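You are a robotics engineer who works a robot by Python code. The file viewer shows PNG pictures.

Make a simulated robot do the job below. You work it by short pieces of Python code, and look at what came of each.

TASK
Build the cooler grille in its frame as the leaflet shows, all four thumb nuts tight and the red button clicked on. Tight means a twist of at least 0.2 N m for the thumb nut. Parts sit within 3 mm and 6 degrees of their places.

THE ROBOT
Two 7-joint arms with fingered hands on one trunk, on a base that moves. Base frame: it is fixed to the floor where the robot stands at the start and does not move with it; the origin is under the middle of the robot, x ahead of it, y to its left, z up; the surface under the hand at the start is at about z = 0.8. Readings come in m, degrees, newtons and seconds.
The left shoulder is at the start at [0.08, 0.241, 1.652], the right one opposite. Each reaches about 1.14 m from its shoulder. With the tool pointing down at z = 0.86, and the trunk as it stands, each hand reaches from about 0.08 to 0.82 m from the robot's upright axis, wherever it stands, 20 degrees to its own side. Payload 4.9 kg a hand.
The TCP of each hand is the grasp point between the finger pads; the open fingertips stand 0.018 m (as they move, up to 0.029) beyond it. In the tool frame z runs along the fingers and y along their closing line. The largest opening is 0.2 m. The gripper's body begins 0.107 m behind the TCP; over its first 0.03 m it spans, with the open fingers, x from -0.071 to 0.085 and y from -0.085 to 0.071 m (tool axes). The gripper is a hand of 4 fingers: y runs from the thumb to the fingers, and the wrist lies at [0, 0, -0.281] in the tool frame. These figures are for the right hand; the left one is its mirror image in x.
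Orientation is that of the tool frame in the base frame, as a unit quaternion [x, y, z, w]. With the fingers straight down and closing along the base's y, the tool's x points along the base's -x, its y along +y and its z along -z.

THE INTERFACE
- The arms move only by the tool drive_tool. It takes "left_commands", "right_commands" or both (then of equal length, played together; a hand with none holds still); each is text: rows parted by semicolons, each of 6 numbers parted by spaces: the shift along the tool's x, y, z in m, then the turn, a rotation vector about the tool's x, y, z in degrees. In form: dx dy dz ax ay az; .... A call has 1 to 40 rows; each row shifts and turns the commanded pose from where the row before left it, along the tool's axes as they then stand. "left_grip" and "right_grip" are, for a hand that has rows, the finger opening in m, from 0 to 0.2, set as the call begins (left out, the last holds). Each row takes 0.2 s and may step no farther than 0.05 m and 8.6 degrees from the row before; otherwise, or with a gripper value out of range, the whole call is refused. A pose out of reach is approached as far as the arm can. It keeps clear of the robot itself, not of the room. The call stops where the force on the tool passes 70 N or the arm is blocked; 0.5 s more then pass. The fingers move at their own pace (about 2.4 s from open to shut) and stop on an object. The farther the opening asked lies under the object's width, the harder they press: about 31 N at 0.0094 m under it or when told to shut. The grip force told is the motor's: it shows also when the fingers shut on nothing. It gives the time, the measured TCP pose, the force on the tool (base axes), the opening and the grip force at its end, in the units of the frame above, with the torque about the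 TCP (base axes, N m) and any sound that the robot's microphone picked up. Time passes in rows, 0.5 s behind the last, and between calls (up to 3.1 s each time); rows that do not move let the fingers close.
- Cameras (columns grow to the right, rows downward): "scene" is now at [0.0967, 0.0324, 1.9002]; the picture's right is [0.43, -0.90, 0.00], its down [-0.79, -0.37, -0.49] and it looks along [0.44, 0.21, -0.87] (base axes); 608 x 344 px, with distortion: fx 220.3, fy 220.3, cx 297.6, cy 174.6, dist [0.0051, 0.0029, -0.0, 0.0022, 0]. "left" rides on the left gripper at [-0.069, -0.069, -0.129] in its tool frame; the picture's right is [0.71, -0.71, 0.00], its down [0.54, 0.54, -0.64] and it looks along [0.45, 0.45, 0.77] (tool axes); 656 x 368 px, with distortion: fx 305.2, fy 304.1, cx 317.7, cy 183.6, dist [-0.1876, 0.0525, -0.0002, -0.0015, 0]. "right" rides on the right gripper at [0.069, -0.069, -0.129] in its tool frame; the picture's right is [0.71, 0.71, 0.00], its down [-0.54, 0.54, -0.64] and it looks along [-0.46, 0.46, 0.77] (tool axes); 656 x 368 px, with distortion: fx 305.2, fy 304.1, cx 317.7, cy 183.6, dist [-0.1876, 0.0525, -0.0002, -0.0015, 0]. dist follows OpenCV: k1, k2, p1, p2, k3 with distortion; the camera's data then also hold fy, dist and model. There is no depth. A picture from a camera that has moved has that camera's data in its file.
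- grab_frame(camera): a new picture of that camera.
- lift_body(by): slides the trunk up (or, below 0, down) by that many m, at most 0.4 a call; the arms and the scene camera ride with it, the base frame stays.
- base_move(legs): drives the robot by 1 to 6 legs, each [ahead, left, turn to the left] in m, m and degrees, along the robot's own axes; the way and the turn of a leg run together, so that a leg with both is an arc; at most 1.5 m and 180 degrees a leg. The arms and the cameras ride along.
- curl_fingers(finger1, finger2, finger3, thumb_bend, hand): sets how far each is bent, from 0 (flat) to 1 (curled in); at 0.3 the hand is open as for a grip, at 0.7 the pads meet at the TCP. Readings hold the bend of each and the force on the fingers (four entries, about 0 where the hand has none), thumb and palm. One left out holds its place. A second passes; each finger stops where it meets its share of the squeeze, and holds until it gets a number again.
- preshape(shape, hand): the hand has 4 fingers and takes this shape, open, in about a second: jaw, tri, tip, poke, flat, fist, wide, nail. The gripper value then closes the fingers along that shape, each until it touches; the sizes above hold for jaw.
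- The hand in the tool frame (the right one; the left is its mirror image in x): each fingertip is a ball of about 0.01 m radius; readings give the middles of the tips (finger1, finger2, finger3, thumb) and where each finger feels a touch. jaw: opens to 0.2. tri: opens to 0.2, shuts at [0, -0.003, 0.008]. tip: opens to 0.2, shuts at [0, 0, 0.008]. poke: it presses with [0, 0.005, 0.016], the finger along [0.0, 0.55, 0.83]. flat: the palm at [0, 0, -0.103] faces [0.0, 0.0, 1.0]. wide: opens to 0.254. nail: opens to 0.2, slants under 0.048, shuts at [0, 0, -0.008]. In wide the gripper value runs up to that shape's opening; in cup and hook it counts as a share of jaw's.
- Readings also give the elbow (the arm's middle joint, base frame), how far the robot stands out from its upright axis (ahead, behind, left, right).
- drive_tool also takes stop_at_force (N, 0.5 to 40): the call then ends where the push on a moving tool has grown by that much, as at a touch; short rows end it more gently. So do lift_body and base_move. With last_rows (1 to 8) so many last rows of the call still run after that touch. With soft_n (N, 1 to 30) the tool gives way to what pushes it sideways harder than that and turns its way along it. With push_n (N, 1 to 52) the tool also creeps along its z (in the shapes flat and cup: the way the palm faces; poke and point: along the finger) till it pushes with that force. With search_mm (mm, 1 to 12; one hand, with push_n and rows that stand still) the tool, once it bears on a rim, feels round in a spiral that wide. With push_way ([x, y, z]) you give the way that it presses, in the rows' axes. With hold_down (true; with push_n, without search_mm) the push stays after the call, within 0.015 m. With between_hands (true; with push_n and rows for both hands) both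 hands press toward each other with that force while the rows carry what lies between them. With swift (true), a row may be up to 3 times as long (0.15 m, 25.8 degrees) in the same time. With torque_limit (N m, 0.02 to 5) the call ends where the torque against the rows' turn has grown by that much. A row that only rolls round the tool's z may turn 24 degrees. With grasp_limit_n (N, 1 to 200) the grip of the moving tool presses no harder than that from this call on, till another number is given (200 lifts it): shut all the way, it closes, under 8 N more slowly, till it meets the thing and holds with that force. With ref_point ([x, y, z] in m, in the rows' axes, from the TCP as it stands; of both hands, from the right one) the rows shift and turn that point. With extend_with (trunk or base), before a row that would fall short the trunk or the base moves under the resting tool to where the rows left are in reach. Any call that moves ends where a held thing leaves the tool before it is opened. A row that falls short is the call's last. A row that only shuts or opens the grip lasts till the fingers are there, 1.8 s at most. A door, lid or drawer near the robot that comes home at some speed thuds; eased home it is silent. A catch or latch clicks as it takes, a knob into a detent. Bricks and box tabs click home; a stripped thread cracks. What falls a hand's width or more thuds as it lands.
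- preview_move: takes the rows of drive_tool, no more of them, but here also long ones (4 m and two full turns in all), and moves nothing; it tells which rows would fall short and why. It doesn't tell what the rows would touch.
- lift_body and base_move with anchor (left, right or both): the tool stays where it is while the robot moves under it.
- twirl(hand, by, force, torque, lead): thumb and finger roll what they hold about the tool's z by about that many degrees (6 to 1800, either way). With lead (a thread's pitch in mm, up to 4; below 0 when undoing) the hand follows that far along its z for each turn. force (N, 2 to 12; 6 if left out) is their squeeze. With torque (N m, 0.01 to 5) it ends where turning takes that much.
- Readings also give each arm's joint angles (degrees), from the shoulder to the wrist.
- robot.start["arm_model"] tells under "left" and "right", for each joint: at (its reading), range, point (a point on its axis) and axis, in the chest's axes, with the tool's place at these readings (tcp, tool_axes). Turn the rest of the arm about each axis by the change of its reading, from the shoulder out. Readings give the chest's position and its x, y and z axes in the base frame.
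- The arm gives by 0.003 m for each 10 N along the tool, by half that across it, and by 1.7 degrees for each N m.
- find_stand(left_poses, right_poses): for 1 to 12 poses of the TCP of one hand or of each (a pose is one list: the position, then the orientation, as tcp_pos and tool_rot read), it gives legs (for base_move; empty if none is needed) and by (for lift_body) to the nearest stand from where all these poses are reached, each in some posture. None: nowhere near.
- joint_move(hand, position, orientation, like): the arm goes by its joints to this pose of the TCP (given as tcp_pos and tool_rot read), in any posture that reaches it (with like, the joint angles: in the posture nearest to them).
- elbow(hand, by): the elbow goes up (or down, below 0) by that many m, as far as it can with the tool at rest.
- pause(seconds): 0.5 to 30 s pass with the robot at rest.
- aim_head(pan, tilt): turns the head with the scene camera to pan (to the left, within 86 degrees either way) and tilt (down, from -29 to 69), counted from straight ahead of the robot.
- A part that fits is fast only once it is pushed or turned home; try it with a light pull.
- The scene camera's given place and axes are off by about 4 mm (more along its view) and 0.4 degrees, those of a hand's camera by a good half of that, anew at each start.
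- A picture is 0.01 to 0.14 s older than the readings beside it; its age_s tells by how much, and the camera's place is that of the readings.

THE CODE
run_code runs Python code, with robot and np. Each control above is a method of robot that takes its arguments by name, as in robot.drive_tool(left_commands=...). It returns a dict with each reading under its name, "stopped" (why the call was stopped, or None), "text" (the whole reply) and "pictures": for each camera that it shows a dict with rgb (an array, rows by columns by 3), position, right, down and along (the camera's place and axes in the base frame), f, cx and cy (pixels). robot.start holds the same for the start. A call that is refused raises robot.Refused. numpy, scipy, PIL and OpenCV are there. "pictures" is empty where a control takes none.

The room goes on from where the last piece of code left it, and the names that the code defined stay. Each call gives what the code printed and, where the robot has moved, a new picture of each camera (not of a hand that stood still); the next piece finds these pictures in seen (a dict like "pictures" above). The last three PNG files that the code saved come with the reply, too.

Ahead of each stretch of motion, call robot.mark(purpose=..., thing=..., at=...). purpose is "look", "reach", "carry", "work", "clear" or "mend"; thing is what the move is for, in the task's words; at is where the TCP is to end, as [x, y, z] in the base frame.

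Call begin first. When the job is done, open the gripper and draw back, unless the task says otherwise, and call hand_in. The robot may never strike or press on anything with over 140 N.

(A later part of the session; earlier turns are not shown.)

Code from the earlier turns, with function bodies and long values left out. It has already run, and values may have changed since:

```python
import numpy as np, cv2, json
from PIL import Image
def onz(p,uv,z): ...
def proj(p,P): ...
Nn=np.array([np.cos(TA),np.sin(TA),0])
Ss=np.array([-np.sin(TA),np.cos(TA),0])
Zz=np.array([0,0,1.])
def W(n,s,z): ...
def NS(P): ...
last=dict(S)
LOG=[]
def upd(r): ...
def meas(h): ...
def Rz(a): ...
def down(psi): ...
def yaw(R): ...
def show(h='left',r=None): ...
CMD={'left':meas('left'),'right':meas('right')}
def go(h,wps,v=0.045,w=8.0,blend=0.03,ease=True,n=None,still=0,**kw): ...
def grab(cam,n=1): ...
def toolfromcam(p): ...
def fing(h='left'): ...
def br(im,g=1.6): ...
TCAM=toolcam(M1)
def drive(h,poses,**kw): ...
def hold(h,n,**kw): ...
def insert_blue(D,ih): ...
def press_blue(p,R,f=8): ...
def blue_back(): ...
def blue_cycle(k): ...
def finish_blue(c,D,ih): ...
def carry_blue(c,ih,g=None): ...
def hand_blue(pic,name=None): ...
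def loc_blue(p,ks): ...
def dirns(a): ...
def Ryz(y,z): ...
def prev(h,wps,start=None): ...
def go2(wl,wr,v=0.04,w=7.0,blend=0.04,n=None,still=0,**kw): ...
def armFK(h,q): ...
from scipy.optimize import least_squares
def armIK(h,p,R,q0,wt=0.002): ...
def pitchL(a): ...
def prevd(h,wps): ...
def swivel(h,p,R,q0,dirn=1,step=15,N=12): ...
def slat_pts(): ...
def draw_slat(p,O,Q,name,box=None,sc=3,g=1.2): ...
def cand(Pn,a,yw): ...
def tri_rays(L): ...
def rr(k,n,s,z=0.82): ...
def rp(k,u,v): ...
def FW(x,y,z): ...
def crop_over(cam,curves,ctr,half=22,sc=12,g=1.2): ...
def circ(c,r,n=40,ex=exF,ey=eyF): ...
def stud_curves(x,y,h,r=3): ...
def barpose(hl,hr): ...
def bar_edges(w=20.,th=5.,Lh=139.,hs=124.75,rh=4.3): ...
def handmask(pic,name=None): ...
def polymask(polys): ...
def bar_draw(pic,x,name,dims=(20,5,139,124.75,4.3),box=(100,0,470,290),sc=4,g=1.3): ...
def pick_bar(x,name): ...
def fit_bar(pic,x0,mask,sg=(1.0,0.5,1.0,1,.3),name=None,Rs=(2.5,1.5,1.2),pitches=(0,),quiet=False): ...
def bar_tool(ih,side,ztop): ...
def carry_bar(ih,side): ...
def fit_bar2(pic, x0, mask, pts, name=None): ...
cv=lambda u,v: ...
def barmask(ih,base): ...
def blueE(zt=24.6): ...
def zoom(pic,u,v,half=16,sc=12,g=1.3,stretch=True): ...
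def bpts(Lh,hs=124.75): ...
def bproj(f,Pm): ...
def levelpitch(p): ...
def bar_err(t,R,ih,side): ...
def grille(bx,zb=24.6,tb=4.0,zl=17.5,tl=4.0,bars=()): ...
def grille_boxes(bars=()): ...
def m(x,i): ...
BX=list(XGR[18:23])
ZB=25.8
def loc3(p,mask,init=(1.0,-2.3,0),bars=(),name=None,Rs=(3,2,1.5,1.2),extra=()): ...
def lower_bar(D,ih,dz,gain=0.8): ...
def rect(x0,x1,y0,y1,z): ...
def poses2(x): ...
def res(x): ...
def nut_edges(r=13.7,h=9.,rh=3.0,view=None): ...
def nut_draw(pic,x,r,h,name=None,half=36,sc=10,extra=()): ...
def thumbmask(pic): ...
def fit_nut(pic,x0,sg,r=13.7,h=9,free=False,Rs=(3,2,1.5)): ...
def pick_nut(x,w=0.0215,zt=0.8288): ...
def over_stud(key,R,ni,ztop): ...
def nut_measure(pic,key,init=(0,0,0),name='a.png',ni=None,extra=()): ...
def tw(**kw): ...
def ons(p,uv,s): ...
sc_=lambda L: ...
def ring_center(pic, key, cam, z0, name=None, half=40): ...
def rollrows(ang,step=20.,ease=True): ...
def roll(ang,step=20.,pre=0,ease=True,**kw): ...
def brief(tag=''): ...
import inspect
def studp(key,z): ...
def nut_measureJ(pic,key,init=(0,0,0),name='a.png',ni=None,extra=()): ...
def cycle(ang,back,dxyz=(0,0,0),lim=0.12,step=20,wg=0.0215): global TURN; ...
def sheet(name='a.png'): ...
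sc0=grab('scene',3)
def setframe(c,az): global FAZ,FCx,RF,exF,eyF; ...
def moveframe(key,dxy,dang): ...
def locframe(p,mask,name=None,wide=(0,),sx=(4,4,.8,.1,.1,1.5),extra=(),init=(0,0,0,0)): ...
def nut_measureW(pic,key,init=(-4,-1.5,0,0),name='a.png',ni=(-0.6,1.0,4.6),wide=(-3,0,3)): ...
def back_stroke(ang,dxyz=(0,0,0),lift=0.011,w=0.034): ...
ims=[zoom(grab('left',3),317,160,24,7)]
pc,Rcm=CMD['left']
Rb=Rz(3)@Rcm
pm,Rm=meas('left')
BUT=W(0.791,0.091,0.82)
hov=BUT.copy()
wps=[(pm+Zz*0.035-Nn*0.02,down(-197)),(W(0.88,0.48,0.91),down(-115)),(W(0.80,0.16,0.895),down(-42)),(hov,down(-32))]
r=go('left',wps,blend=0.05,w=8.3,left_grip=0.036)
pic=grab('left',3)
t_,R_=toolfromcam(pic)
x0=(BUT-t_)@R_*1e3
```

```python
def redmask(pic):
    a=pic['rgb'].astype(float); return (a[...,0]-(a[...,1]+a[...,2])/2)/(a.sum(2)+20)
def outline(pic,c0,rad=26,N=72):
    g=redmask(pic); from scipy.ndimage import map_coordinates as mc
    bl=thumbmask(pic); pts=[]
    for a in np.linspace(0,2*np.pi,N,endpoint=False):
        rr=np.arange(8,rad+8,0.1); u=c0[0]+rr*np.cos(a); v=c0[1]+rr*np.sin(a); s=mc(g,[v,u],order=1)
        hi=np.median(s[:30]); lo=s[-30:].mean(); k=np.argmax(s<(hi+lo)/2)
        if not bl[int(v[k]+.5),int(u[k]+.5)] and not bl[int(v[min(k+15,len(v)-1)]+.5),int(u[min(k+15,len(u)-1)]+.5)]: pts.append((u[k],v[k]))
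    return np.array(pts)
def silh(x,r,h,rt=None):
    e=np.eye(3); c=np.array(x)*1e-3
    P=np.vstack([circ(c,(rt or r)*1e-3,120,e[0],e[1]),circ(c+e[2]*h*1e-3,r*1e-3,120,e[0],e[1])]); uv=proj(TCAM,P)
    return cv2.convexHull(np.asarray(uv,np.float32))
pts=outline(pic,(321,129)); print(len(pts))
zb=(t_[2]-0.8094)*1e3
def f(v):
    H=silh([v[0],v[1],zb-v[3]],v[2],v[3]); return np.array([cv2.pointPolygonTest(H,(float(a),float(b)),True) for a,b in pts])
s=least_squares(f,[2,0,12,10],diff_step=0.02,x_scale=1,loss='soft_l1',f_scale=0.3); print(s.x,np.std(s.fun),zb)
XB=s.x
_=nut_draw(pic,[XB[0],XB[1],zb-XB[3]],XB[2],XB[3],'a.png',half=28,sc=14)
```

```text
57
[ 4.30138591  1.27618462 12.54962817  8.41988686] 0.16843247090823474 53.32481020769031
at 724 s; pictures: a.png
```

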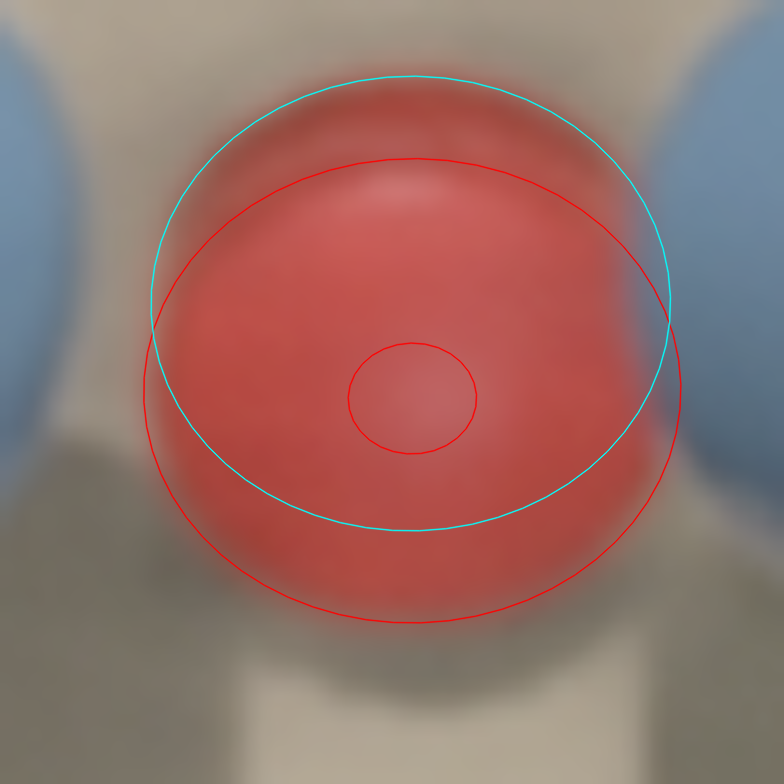

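```python
pc,Rcm=CMD['left']; dv=Rcm@np.array([XB[0]+0.9,XB[1]-0.4,0])*1e-3; dz=meas('left')[0][2]-0.8255
# level the hand on the way down
Rm=meas('left')[1]; Rl=down(yaw(Rm))@Rm.T@Rcm
r=go('left',[(pc+dv-Zz*0.012,Rl),(pc+dv-Zz*(dz-0.006),Rl)],v=0.007,blend=0.003,ease=False,stop_at_force=3); show()
if not r['stopped']:
    r=go('left',[(pc+dv-Zz*dz,Rl)],v=0.0015,ease=False,stop_at_force=2.5); show()
fing()
pic=grab('left',3); t_,R_=toolfromcam(pic); zb=(t_[2]-0.8094)*1e3
pts=outline(pic,(317,152),rad=28); s=least_squares(f,[0,0,12.5,8.5],diff_step=0.02,x_scale=1,loss='soft_l1',f_scale=0.3); print(len(pts),s.x,np.std(s.fun),zb)
_=nut_draw(pic,[s.x[0],s.x[1],zb-s.x[3]],s.x[2],s.x[3],'a.png',half=36,sc=11)
```

```text
left t 726.8 stop None p [0.7527 0.2647 0.8284] ns [0.7921 0.0955 0.8284] yaw -31.7 z [-0.001 -0.004 -1.   ] F [0.1, 0.4, 0.1] T [0.02, -0.01, 0.0] w 0.037 g 0.0 j [8.1, 17.4, -14.0, 67.1, 4.4, -83.7, 96.0] elb [0.528 0.408 1.196]
left t 728.3 stop stopped in row 5 (left hand): the force on the tool changed by as much as was asked; the commanded pose now lies on the row's line, as far along as the tool got p [0.752  0.2632 0.8269] ns [0.7911 0.0942 0.8269] yaw -31.7 z [-0.001 -0.004 -1.   ] F [0.3, -0.2, 0.1] T [-0.01, 0.01, 0.01] w 0.0372 g 0.0 j [8.0, 17.4, -13.9, 66.9, 4.4, -83.5, 96.1] elb [0.528 0.408 1.196]
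w 0.0372 g 0.0 bend [0.63, 0.63, 0.63, 0.62] ff [0.1, 0.0, 0.0, 0.0, 0.1, 0.0] tips [[-0.0275, -0.0002, 0.0081], [-0.0003, 0.0281, 0.008], [0.0284, 0.0007, 0.0082], [-0.0007, -0.0278, 0.0081]] {}
68 [-1.05627772 -0.22737152 12.49960959  9.33650704] 0.8747169851756389 19.64354577309657
at 728 s; pictures: scene, left, a.png
```

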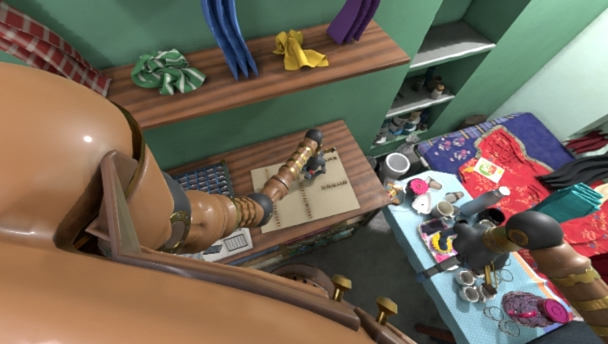

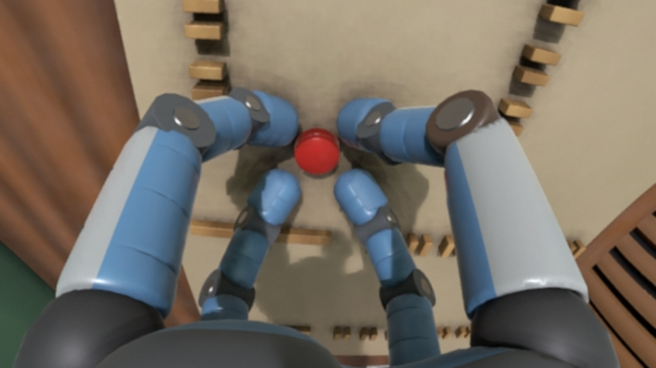

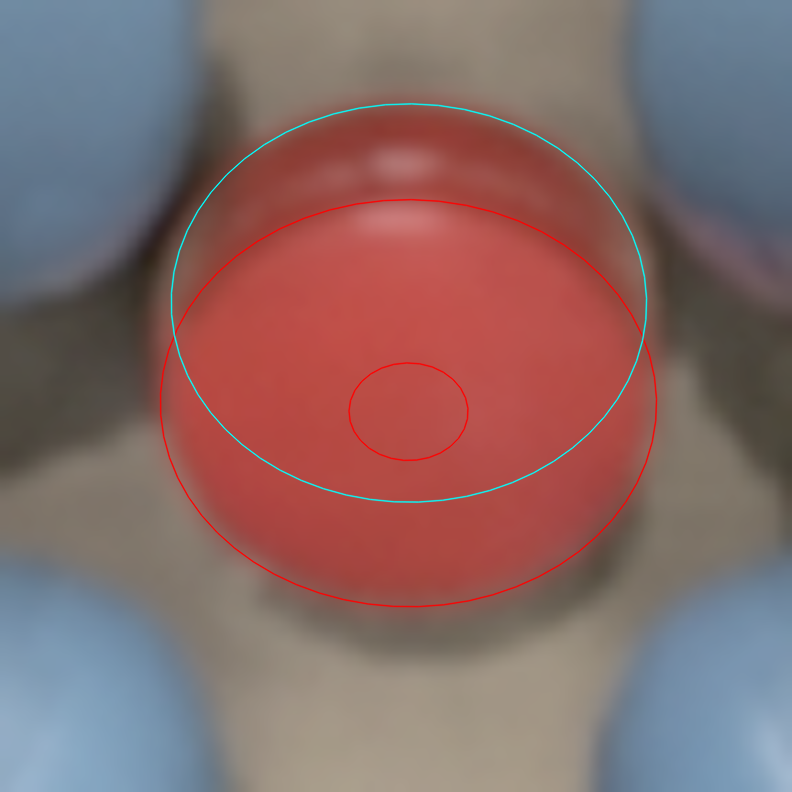

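```python
r=hold('left',6,left_grip=0.015,grasp_limit_n=8,push_n=2); show(); fing()
picB0=grab('left',3)
assert max(last['left_finger forces'])>2
robot.mark(purpose='carry',thing='red button',at=(FW(0,-127.4,0)[:2].tolist()+[0.842]))
pc,Rcm=CMD['left']
r=drive('left',[(pc+Zz*z,Rcm) for z in (0.003,0.009,0.017,0.026)]); show(); fing()
picB1=grab('left',3)
Image.fromarray(np.hstack([np.array(zoom(p_,317,155,40,7)) for p_ in (picB0,picB1)])).save('a.png')
```

```text
left t 730.2 stop None p [0.7522 0.2637 0.8271] ns [0.7914 0.0946 0.8271] yaw -31.7 z [ 0.001 -0.004 -1.   ] F [0.2, -0.5, 2.7] T [-0.02, 0.01, -0.02] w 0.0271 g 5.3 j [8.0, 17.4, -13.9, 66.9, 4.4, -83.4, 96.0] elb [0.528 0.408 1.196]
w 0.0271 g 5.3 bend [0.67, 0.68, 0.67, 0.65] ff [2.6, 1.7, 2.0, 0.0, 2.0, 0.0] tips [[-0.0192, 0.0001, 0.006], [0.0001, 0.0175, 0.0057], [0.0183, 0.0, 0.0066], [0.0006, -0.019, 0.0069]] {'left_touch': [[-0.0125, -0.0005, 0.0098], [-0.0006, 0.0113, 0.0103], [0.012, -0.0001, 0.0096], [0.0, -0.0135, 0.0096]]}
left t 731.3 stop stopped in row 4 (left hand): the held thing left the tool; the commanded pose is now the measured one p [0.7514 0.264  0.8364] ns [0.7907 0.0951 0.8364] yaw -31.7 z [-0.001 -0.004 -1.   ] F [0.0, -0.5, 0.9] T [0.01, -0.01, 0.04] w 0.0174 g 8.3 j [8.0, 17.0, -13.7, 68.6, 4.3, -84.9, 96.0] elb [0.525 0.411 1.197]
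w 0.0174 g 8.3 bend [0.67, 0.67, 0.67, 0.67] ff [0.0, 0.1, 0.0, 0.0, 0.0, 0.1] tips [[-0.0169, -0.0003, 0.008], [0.0003, 0.018, 0.0077], [0.0177, -0.0002, 0.0086], [-0.0008, -0.0176, 0.0083]] {}
at 731 s; pictures: scene, left, a.png
```

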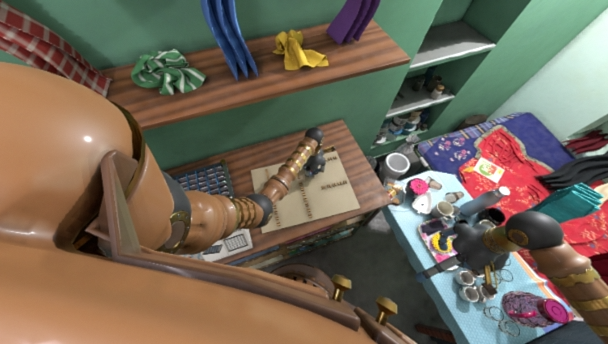

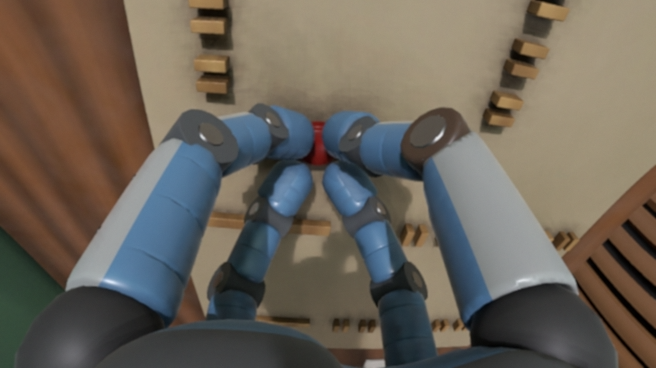

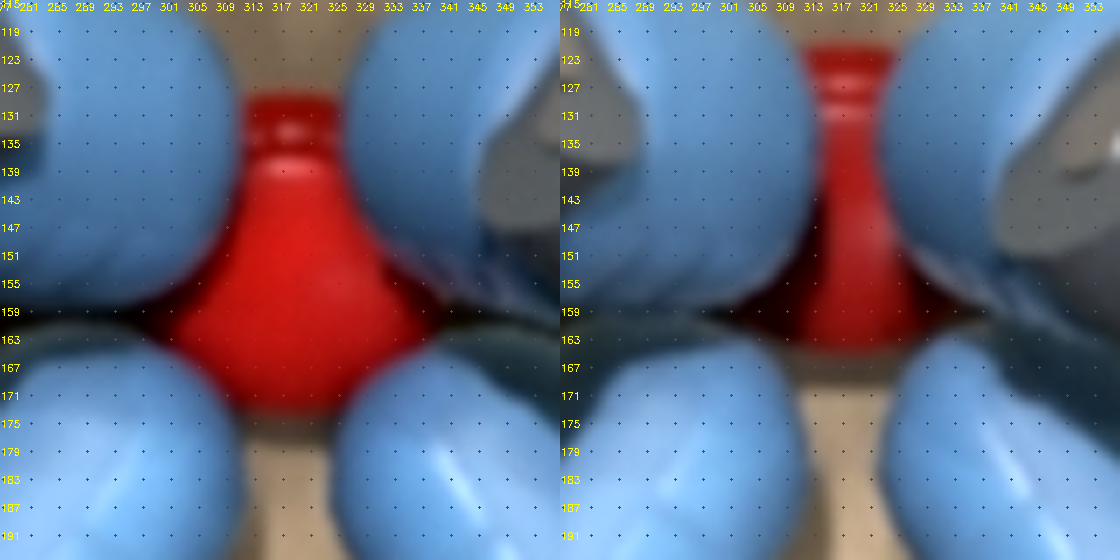

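```python
sc=grab('scene',4)
BUTW=t_+R_@np.array([-1.0,-0.2,19.6])*1e-3; print(BUTW,NS(BUTW))
def topview(pic,c,half=0.2,z=0.815,px=900,g=1.3):
    a=np.linspace(half,-half,px); Ng,Sg=np.meshgrid(a,a,indexing='ij'); P=c[None,None,:]+Ng[...,None]*Nn+Sg[...,None]*Ss; P[...,2]=z
    uv=np.asarray(proj(pic,P.reshape(-1,3))).reshape(px,px,2).astype(np.float32)
    d=(P-pic['position'])@pic['along']; ang=d/np.linalg.norm(P-pic['position'],axis=2); uv[ang<0.55]=-10
    im=cv2.remap(br(pic['rgb'],g),uv[...,0],uv[...,1],cv2.INTER_CUBIC); k=px/2/half
    cv2.circle(im,(px//2,px//2),int(0.146*k),(255,0,0),1)
    for az in range(-180,180,15):
        r_=np.radians(az-12.5); q=(int(px/2-0.146*k*np.sin(r_)),int(px/2-0.146*k*np.cos(r_))); cv2.circle(im,q,int(0.01*k),(0,0,255),1); cv2.putText(im,str(az),(q[0]-14,q[1]+4),0,0.4,(0,0,0),1)
    return im
Image.fromarray(np.hstack([topview(picB1,BUTW,px=800),topview(sc0,BUTW,px=800)])).save('a.png')
```

```text
[0.75254524 0.26325295 0.80944519] [0.79168529 0.0941322  0.80944519]
at 731 s; pictures: a.png
```

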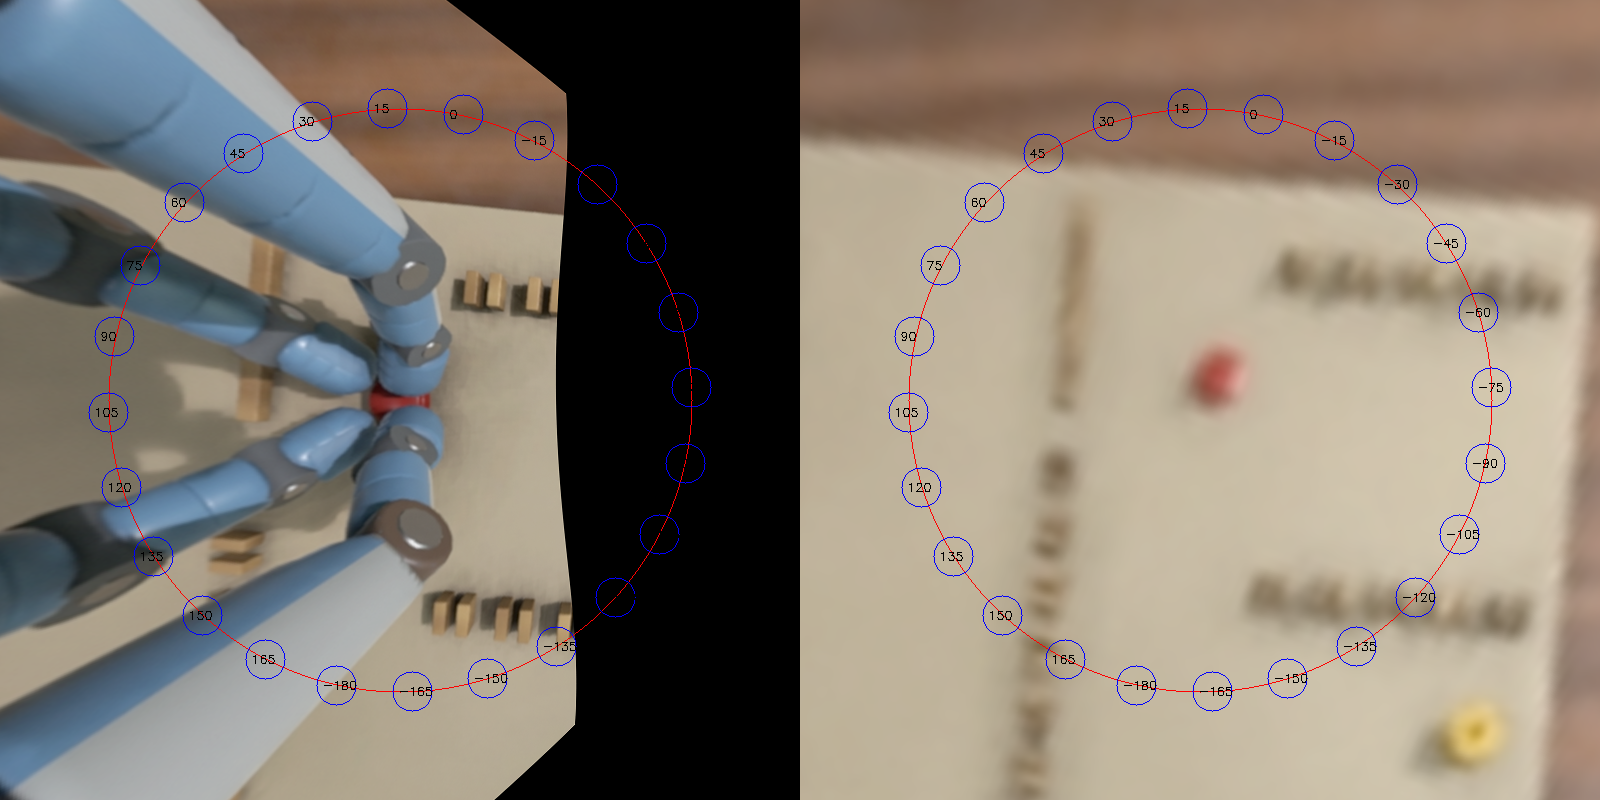

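```python
robot.mark(purpose='mend',thing='red button',at=[0.7525,0.2633,0.822])
pm,Rm=meas('left'); CMD['left']=(pm,Rm)
r=go('left',[(np.r_[pm[:2],0.856],down(-8))],blend=0.01,left_grip=0.04,grasp_limit_n=200); show()
r=upd(robot.preshape(shape='nail',hand='left')); fing()
r=hold('left',1,left_grip=0.035); fing(); show()
pic=grab('left',3)
```

```text
left t 732.8 stop None p [0.7519 0.2616 0.8553] ns [0.7907 0.0927 0.8553] yaw -7.8 z [ 0.  0. -1.] F [0.3, 0.5, 0.0] T [0.01, -0.01, -0.02] w 0.0392 g 0.1 j [5.4, 16.4, -10.0, 71.9, 2.9, -87.8, 119.2] elb [0.519 0.409 1.193]
w 0.1911 g 0.0 bend [0.0, 0.3, 0.0, 0.32] ff [0.1, 0.1, 0.0, 0.0, 0.1, 0.0] tips [[-0.1421, -0.0004, -0.0102], [0.0002, 0.1076, 0.0085], [0.142, 0.0001, -0.0092], [-0.0011, -0.1091, 0.0089]] {}
w 0.0347 g 0.1 bend [0.0, 0.7, 0.0, 0.58] ff [0.0, 0.1, 0.1, 0.1, 0.0, 0.0] tips [[-0.1446, 0.0, -0.0121], [-0.0005, 0.0261, -0.0091], [0.1461, -0.0002, -0.0141], [0.0004, -0.0272, -0.0084]] {}
left t 737.5 stop None p [0.7499 0.2638 0.8563] ns [0.7892 0.0952 0.8563] yaw -7.9 z [-0.    -0.002 -1.   ] F [0.7, -0.6, -0.1] T [0.0, 0.03, 0.03] w 0.0347 g 0.1 j [5.4, 16.3, -10.0, 72.1, 2.9, -87.9, 119.0] elb [0.519 0.41  1.19 ]
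at 737 s; pictures: scene, left
```

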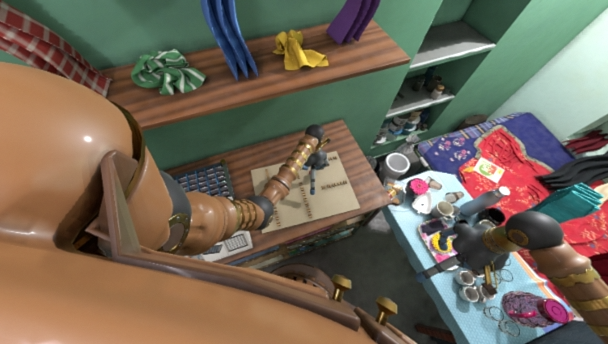

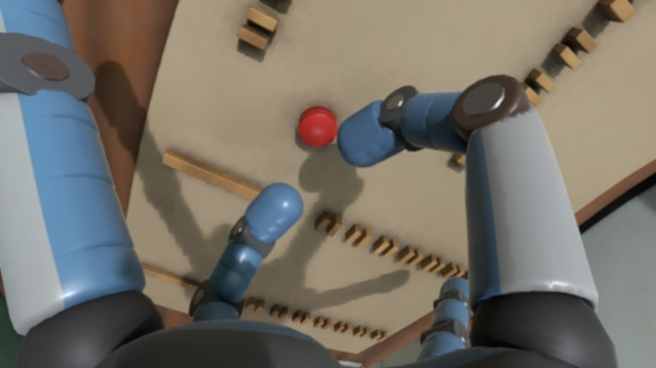

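```python
t_,R_=toolfromcam(pic); zb=(t_[2]-0.8094)*1e3
pts=outline(pic,(317,127),rad=24); s=least_squares(f,[0,0,12.5,8.5],diff_step=0.02,x_scale=1,loss='soft_l1',f_scale=0.3); print(len(pts),s.x,np.std(s.fun),zb)
XB=s.x.copy(); _=nut_draw(pic,[s.x[0],s.x[1],zb-s.x[3]],s.x[2],s.x[3],'a.png',half=36,sc=11)
assert np.linalg.norm(XB[:2])<6
pc,Rcm=CMD['left']; dv=Rcm@np.array([XB[0]+1.3,XB[1]-0.1,0])*1e-3; z0=meas('left')[0][2]
r=go('left',[(pc+dv-Zz*0.012,Rcm),(pc+dv-Zz*(z0-0.819),Rcm)],v=0.007,blend=0.003,ease=False,stop_at_force=3); show()
if not r['stopped']:
    r=go('left',[(pc+dv-Zz*(z0-0.8075),Rcm)],v=0.002,ease=False,stop_at_force=2.5); show()
fing()
pic=grab('left',3); t_,R_=toolfromcam(pic); zb=(t_[2]-0.8094)*1e3
pts=outline(pic,(317,170),rad=30); s=least_squares(f,[0,0,12.5,8.5],diff_step=0.02,x_scale=1,loss='soft_l1',f_scale=0.3); print(len(pts),s.x,np.std(s.fun),zb)
_=nut_draw(pic,[s.x[0],s.x[1],zb-s.x[3]],s.x[2],s.x[3],'b.png',half=60,sc=7)
```

```text
64 [-1.06243092 -1.0656601  12.20050145  9.64451849] 0.320398476605318 47.20477887290863
left t 739.4 stop None p [0.751  0.2634 0.8178] ns [0.7902 0.0946 0.8178] yaw -7.9 z [-0.    -0.002 -1.   ] F [0.8, -0.3, 0.8] T [-0.01, 0.01, 0.0] w 0.0344 g 0.1 j [4.8, 17.5, -9.8, 65.2, 3.0, -82.2, 119.1] elb [0.524 0.402 1.199]
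left t 741.4 stop stopped in row 6 (left hand): the force on the tool changed by as much as was asked; the commanded pose now lies on the row's line, as far along as the tool got p [0.7518 0.2622 0.8105] ns [0.7907 0.0933 0.8105] yaw -7.9 z [-0.    -0.002 -1.   ] F [-0.2, -0.7, 0.2] T [0.01, 0.01, 0.02] w 0.0345 g 0.1 j [4.6, 17.9, -9.7, 63.4, 3.1, -80.8, 119.2] elb [0.528 0.404 1.198]
w 0.0345 g 0.1 bend [0.0, 0.69, 0.0, 0.58] ff [0.0, 0.4, 0.0, 0.1, 0.0, 0.0] tips [[-0.146, 0.0, -0.0125], [0.0002, 0.0276, -0.0083], [0.1461, -0.0002, -0.0141], [0.0004, -0.0272, -0.0084]] {'left_touch': [None, [0.0001, 0.0264, 0.0017], None, None]}
62 [ 0.          1.01914773 12.43451655  8.87278414] 1.9110747153013874 1.1629564266886216
at 741 s; pictures: scene, left, a.png, b.png
```

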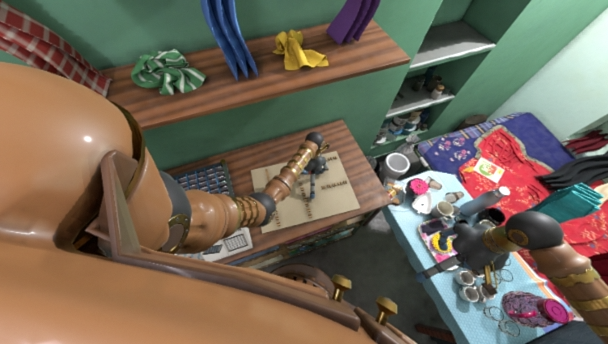

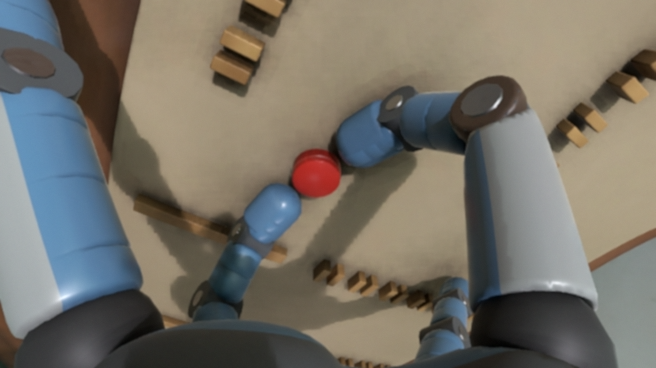

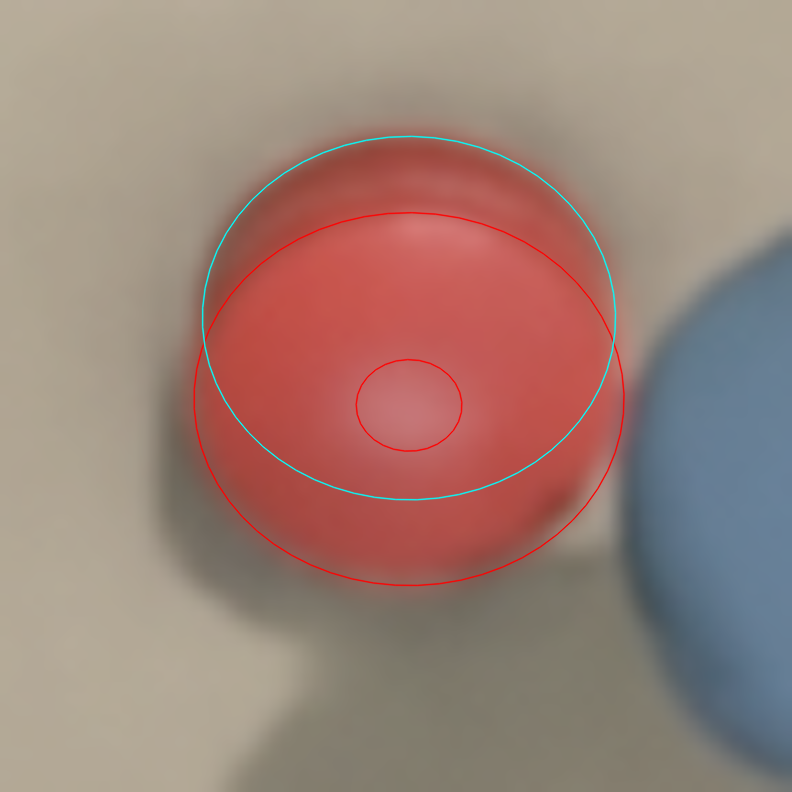

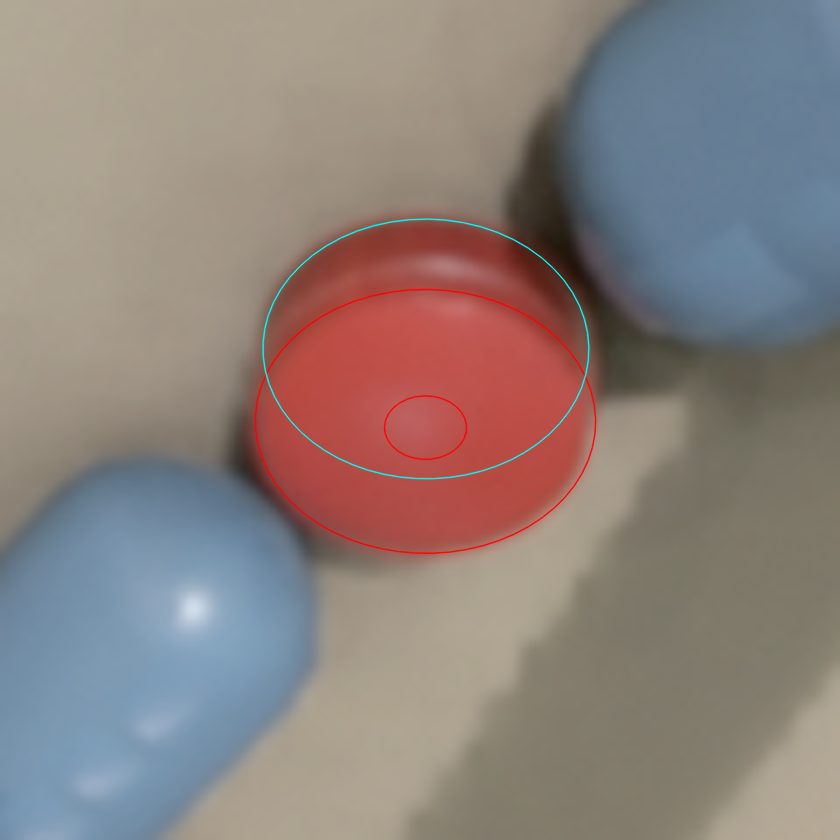

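```python
r=hold('left',2,push_n=3); show(); fing()
r=hold('left',8,left_grip=0.0,grasp_limit_n=5,push_n=3); show(); fing()
picB0=grab('left',3)
Image.fromarray(np.array(zoom(picB0,317,172,55,7))).save('a.png')
```

```text
left t 742.1 stop None p [0.7523 0.2618 0.8101] ns [0.7911 0.0928 0.8101] yaw -7.9 z [ 0.002 -0.002 -1.   ] F [0.1, 0.8, 4.3] T [0.05, 0.0, -0.03] w 0.0348 g 0.0 j [4.6, 18.0, -9.7, 63.1, 3.1, -80.5, 119.2] elb [0.527 0.402 1.197]
w 0.0348 g 0.0 bend [0.0, 0.69, 0.0, 0.58] ff [0.0, 2.5, 0.1, 0.0, 1.1, 0.0] tips [[-0.146, 0.0, -0.0125], [0.0002, 0.0276, -0.0083], [0.1461, -0.0002, -0.0141], [0.0004, -0.0272, -0.0084]] {'left_touch': [None, [-0.0005, 0.0259, 0.0013], None, [-0.0009, -0.0266, 0.0008]]}
left t 744.0 stop None p [0.7522 0.2619 0.8109] ns [0.7911 0.0929 0.8109] yaw -7.9 z [-0.008 -0.003 -1.   ] F [-0.7, -0.2, 5.7] T [0.04, 0.23, -0.01] w 0.0215 g 5.0 j [4.6, 18.3, -9.6, 62.8, 3.4, -81.0, 119.0] elb [0.531 0.399 1.198]
w 0.0215 g 5.0 bend [0.19, 0.72, 0.11, 0.61] ff [2.0, 3.7, 3.3, 0.0, 3.8, 0.1] tips [[-0.1258, -0.0001, 0.0015], [-0.0003, 0.0204, -0.009], [0.1362, -0.0007, -0.0056], [-0.0002, -0.0201, -0.0077]] {'left_touch': [[-0.1262, -0.0002, 0.009], [-0.0005, 0.0114, -0.007], [0.1355, 0.0002, 0.0029], [-0.0002, -0.0125, -0.0071]]}
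at 744 s; pictures: scene, left, a.png
```

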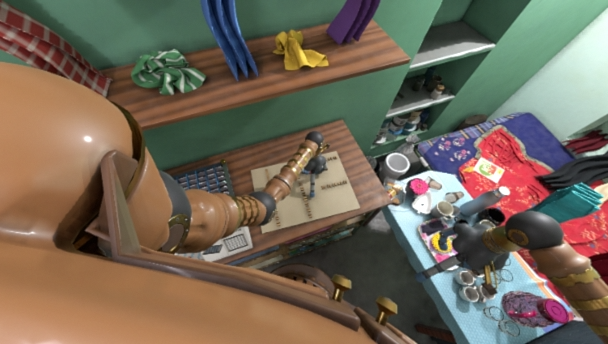

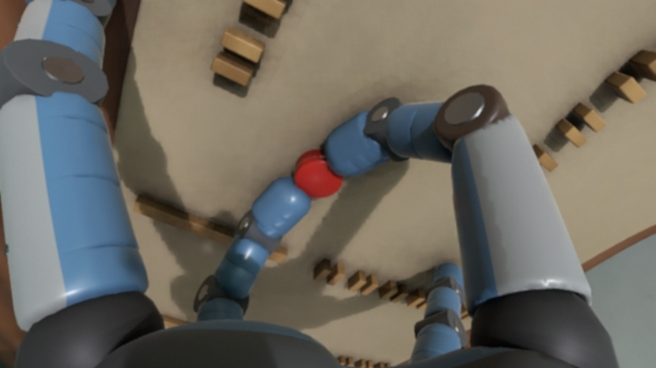

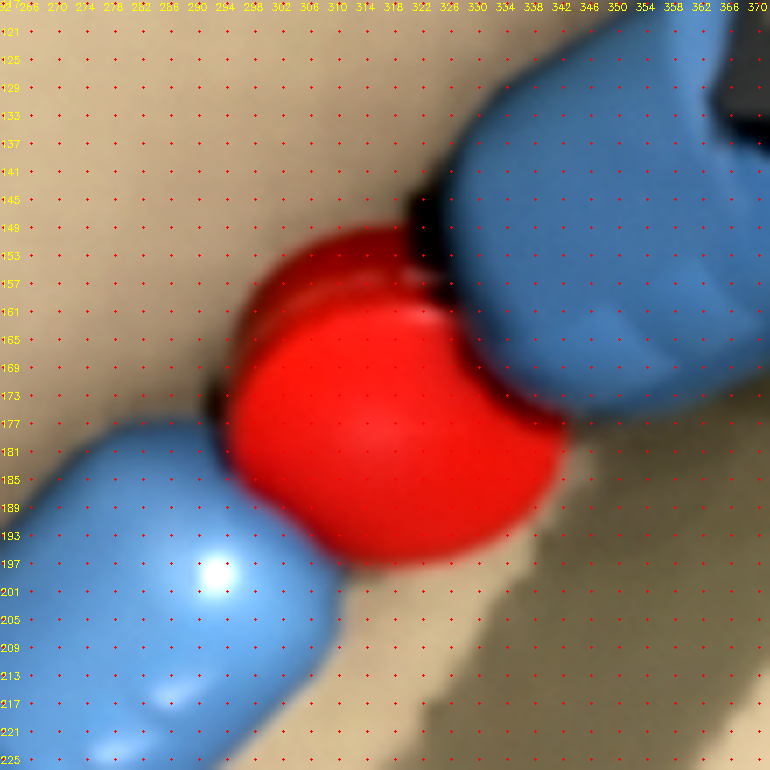

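```python
r=upd(robot.curl_fingers(finger1=0,finger3=0,hand='left')); show(); fing()
pc,Rcm=CMD['left']
r=drive('left',[(pc+Zz*z,Rcm) for z in (0.002,0.006,0.013,0.021)]); show(); fing()
picB1=grab('left',3)
Image.fromarray(np.hstack([np.array(zoom(p_,317,172,45,7)) for p_ in (picB0,picB1)])).save('a.png')
```

```text
left t 744.9 stop None p [0.752  0.2615 0.8098] ns [0.7908 0.0925 0.8098] yaw -7.9 z [-0.002 -0.002 -1.   ] F [-0.2, 0.7, 3.4] T [0.05, 0.23, -0.03] w 0.1167 g 4.9 j [4.6, 18.2, -9.6, 62.8, 3.3, -80.7, 119.0] elb [0.527 0.396 1.199]
w 0.1167 g 4.9 bend [0.16, 0.72, 0.07, 0.61] ff [0.1, 4.0, 1.7, 0.0, 4.7, 0.0] tips [[-0.129, -0.0003, -0.0009], [-0.0003, 0.0204, -0.009], [0.138, -0.0004, -0.007], [0.0003, -0.0189, -0.0076]] {'left_touch': [None, [0.0, 0.0118, -0.0062], [0.1381, 0.0, 0.0022], [-0.0001, -0.0139, -0.0059]]}
left t 746.2 stop None p [0.7514 0.2605 0.8289] ns [0.79   0.0917 0.8289] yaw -7.9 z [-0.    -0.002 -1.   ] F [-1.0, -0.9, -0.3] T [0.01, -0.02, 0.01] w 0.1229 g 3.6 j [4.6, 17.2, -9.5, 67.0, 2.9, -83.7, 119.2] elb [0.523 0.401 1.197]
w 0.1229 g 3.6 bend [0.12, 0.72, 0.03, 0.61] ff [0.0, 3.8, 0.0, 0.1, 3.8, 0.1] tips [[-0.1363, -0.0003, -0.0064], [-0.0003, 0.0204, -0.009], [0.138, 0.0001, -0.0063], [-0.0004, -0.0203, -0.0083]] {'left_touch': [None, [-0.0004, 0.0126, -0.0073], None, [0.0001, -0.0115, -0.0072]]}
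at 746 s; pictures: scene, left, a.png
```

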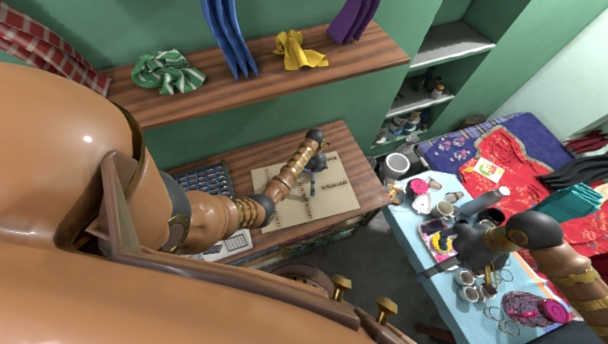

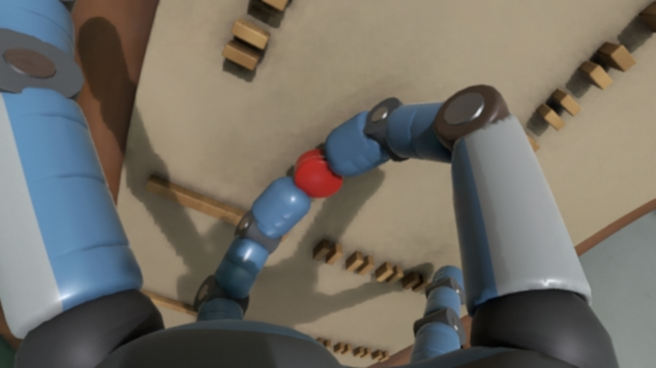

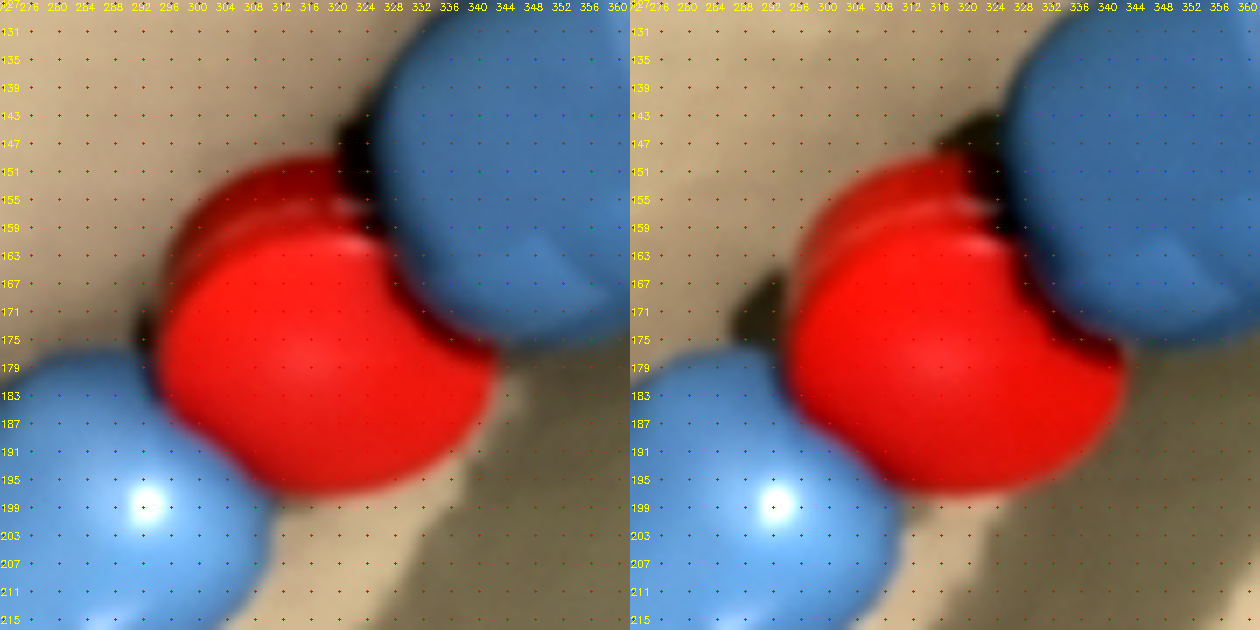

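```python
PEG=FW(0,-127.4,0)+np.array([0.0045,0.0012,0]); print(NS(PEG))
robot.mark(purpose='carry',thing='red button',at=[round(PEG[0],4),round(PEG[1],4),0.828])
pm,Rm=meas('left'); CMD['left']=(pm,Rm)
sP=NS(PEG)[1]
wps=[(pm+Zz*0.035,Rm),(W(0.862,0.40,0.874),down(0)),(W(0.862,sP-0.03,0.872),down(3.4)),(W(0.835,sP,0.868),down(3.4))]
print(prevd('left',wps))
r=go('left',wps,blend=0.03,v=0.04); show(); fing()
pic=grab('left',3); Image.fromarray(br(pic['rgb'],1.4)).resize((1640,920),Image.BICUBIC).save('a.png')
```

```text
[0.75552006 0.67341881 0.82644065]
(16, 'every row is in reach')
left t 750.8 stop None p [0.67   0.8385 0.867 ] ns [0.8356 0.6736 0.867 ] yaw 3.2 z [-0.     0.004 -1.   ] F [0.4, 0.1, -0.7] T [-0.04, 0.0, 0.0] w 0.1229 g 4.3 j [42.1, 1.0, 23.1, 92.6, -0.4, -93.3, 60.9] elb [0.446 0.536 1.164]
w 0.1229 g 4.3 bend [0.12, 0.72, 0.03, 0.61] ff [0.0, 3.7, 0.0, 0.0, 3.7, 0.0] tips [[-0.1363, -0.0003, -0.0064], [-0.0003, 0.0204, -0.009], [0.138, 0.0001, -0.0063], [-0.0004, -0.0203, -0.0083]] {'left_touch': [None, [-0.0001, 0.0126, -0.0067], None, [0.0004, -0.0121, -0.0073]]}
at 751 s; pictures: scene, left, a.png
```

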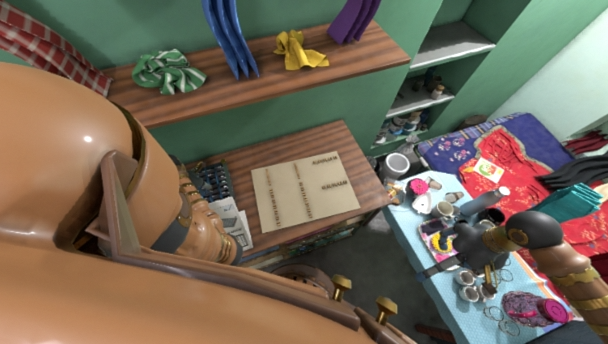

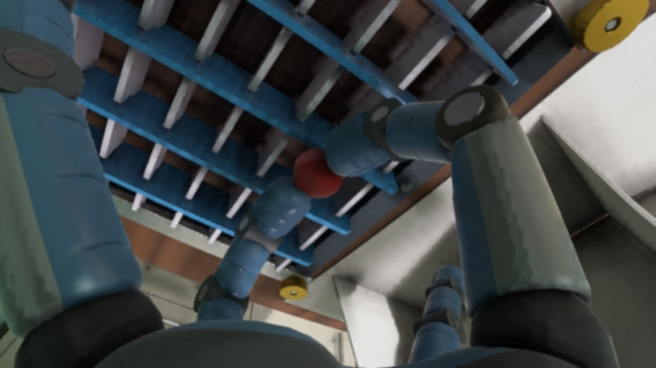

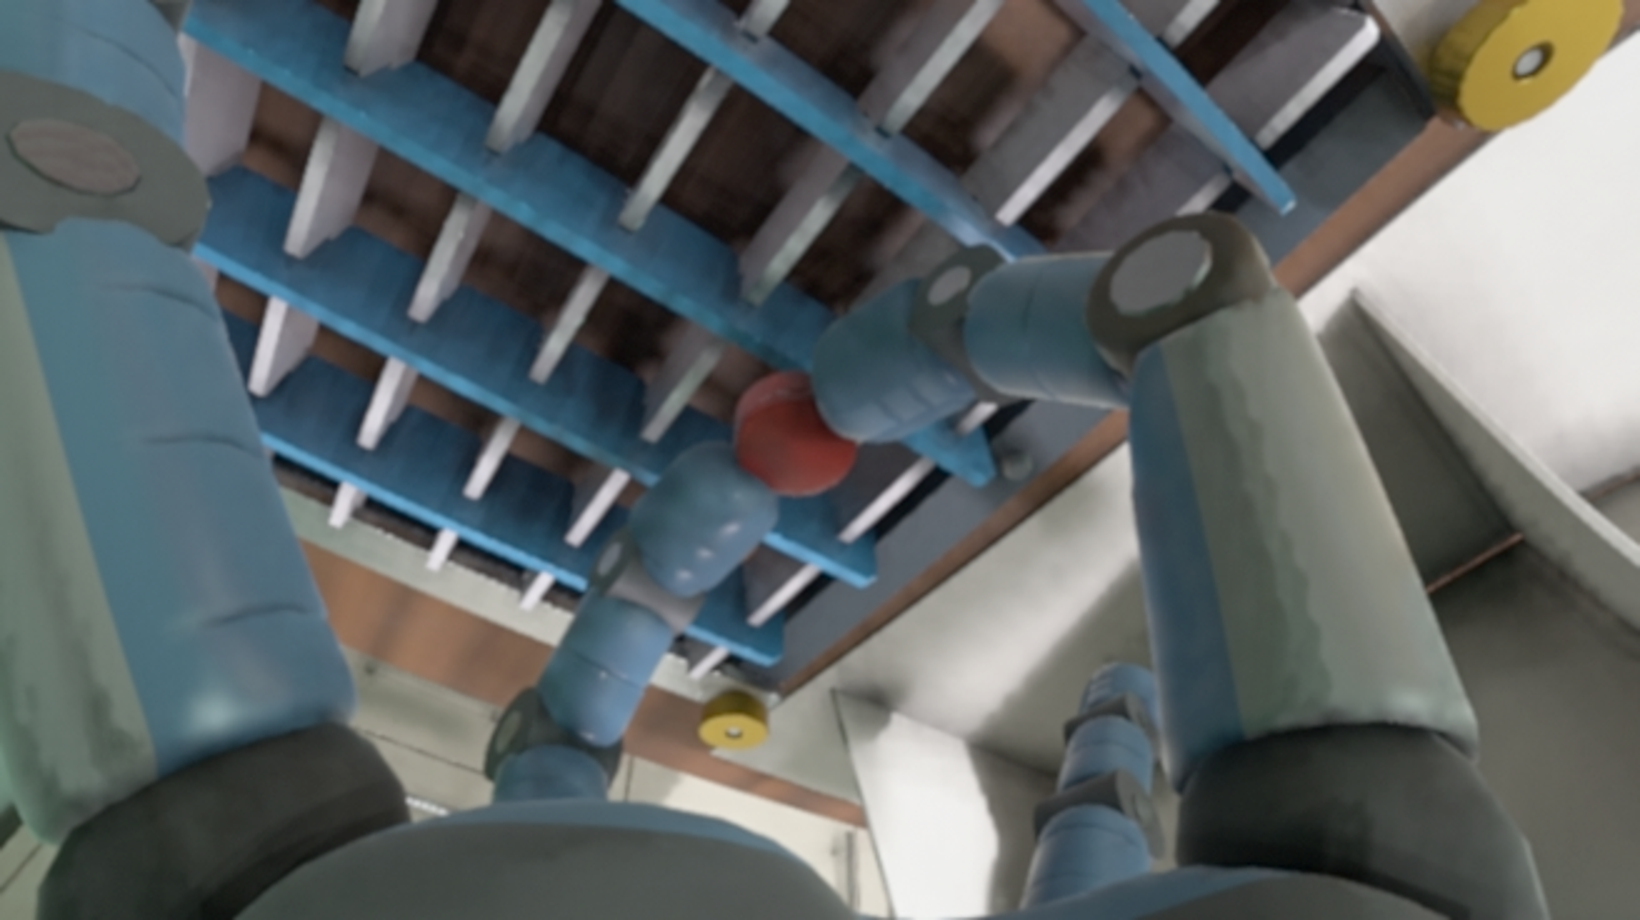

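```python
def blob(polys):
    m=np.zeros((368,656),np.uint8)
    for P in polys: cv2.fillPoly(m,[np.round(np.array(P)/2.5).astype(np.int32)],1)
    return cv2.dilate(m,np.ones((7,7),np.uint8))>0
MK_L=blob([[(0,0),(200,0),(220,220),(370,700),(420,790),(480,790),(480,720),(600,520),(690,430),(730,430),(740,370),(810,330),(910,260),(1010,240),(1200,200),(1290,280),(1490,740),(1550,920),(0,920)],]) 
hole=blob([[(215,230),(560,520),(590,560),(480,720),(470,790),(420,790),(370,700)]]); 
MK_L=blob([[(0,0),(200,0),(220,220),(370,700),(420,790),(900,850),(1020,900),(1080,660),(1160,660),(1120,410),(970,410),(860,470),(790,510),(710,610),(630,750),(620,800),(480,790),(480,720),(600,520),(690,430),(730,430),(740,370),(810,330),(910,260),(1010,240),(1200,200),(1290,280),(1490,740),(1550,920),(0,920)]])
MK_L=blob([[(0,0),(200,0),(220,220),(370,700),(420,790),(900,820),(1550,920),(0,920)],[(860,470),(790,510),(710,610),(630,750),(620,800),(480,790),(480,720),(600,520),(690,430),(730,430),(740,370),(810,330),(910,260),(1010,240),(1200,200),(1290,280),(1490,740),(1550,920),(1020,920),(1080,660),(1160,660),(1120,410),(970,410)]])
(tt,Rt),cam,xf=locframe(pic,MK_L,'b.png',wide=(-2,0,2),init=(-4.5,-1.3,0.3,0),sx=(3,3,.8,.1,.1,.3))
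for nm,uv,z in [('board foot',(1430,588),0.802),('board foot',(1520,538),0.802),('gusset R foot',(1355,292),0.802),('gusset L foot',(833,690),0.802),('gusset L inner',(1060,775),0.802)]:
    P=onz(pic,(uv[0]/2.5-0.3,uv[1]/2.5-0.3),z); print(nm,NS(P).round(3))
Cs=[(circ(FW(0,-127.4,z),0.004),(255,255,0)) for z in (0,6)]
Image.fromarray(crop_over(cam,Cs,FW(0,-127.4,3),22,16,2.0)).save('a.png')
```

```text
frame [-5.54 -3.44  1.32  0.15 -0.07 -0.05] [(302, 0.34)] 105.3
frame [-5.6  -3.35  1.18  0.22 -0.08 -0.09] [(302, 0.33)] 104.9
frame [-5.67 -3.2   0.98  0.3  -0.06 -0.16] [(303, 0.35)] 101.1
frame [-5.67 -3.2   0.98  0.3  -0.06 -0.16] [(303, 0.35)] 101.1
board foot [0.516 0.623 0.802]
board foot [0.513 0.581 0.802]
gusset R foot [0.697 0.574 0.802]
gusset L foot [0.703 0.832 0.802]
gusset L inner [0.543 0.831 0.802]
at 751 s; pictures: b.png, a.png
```

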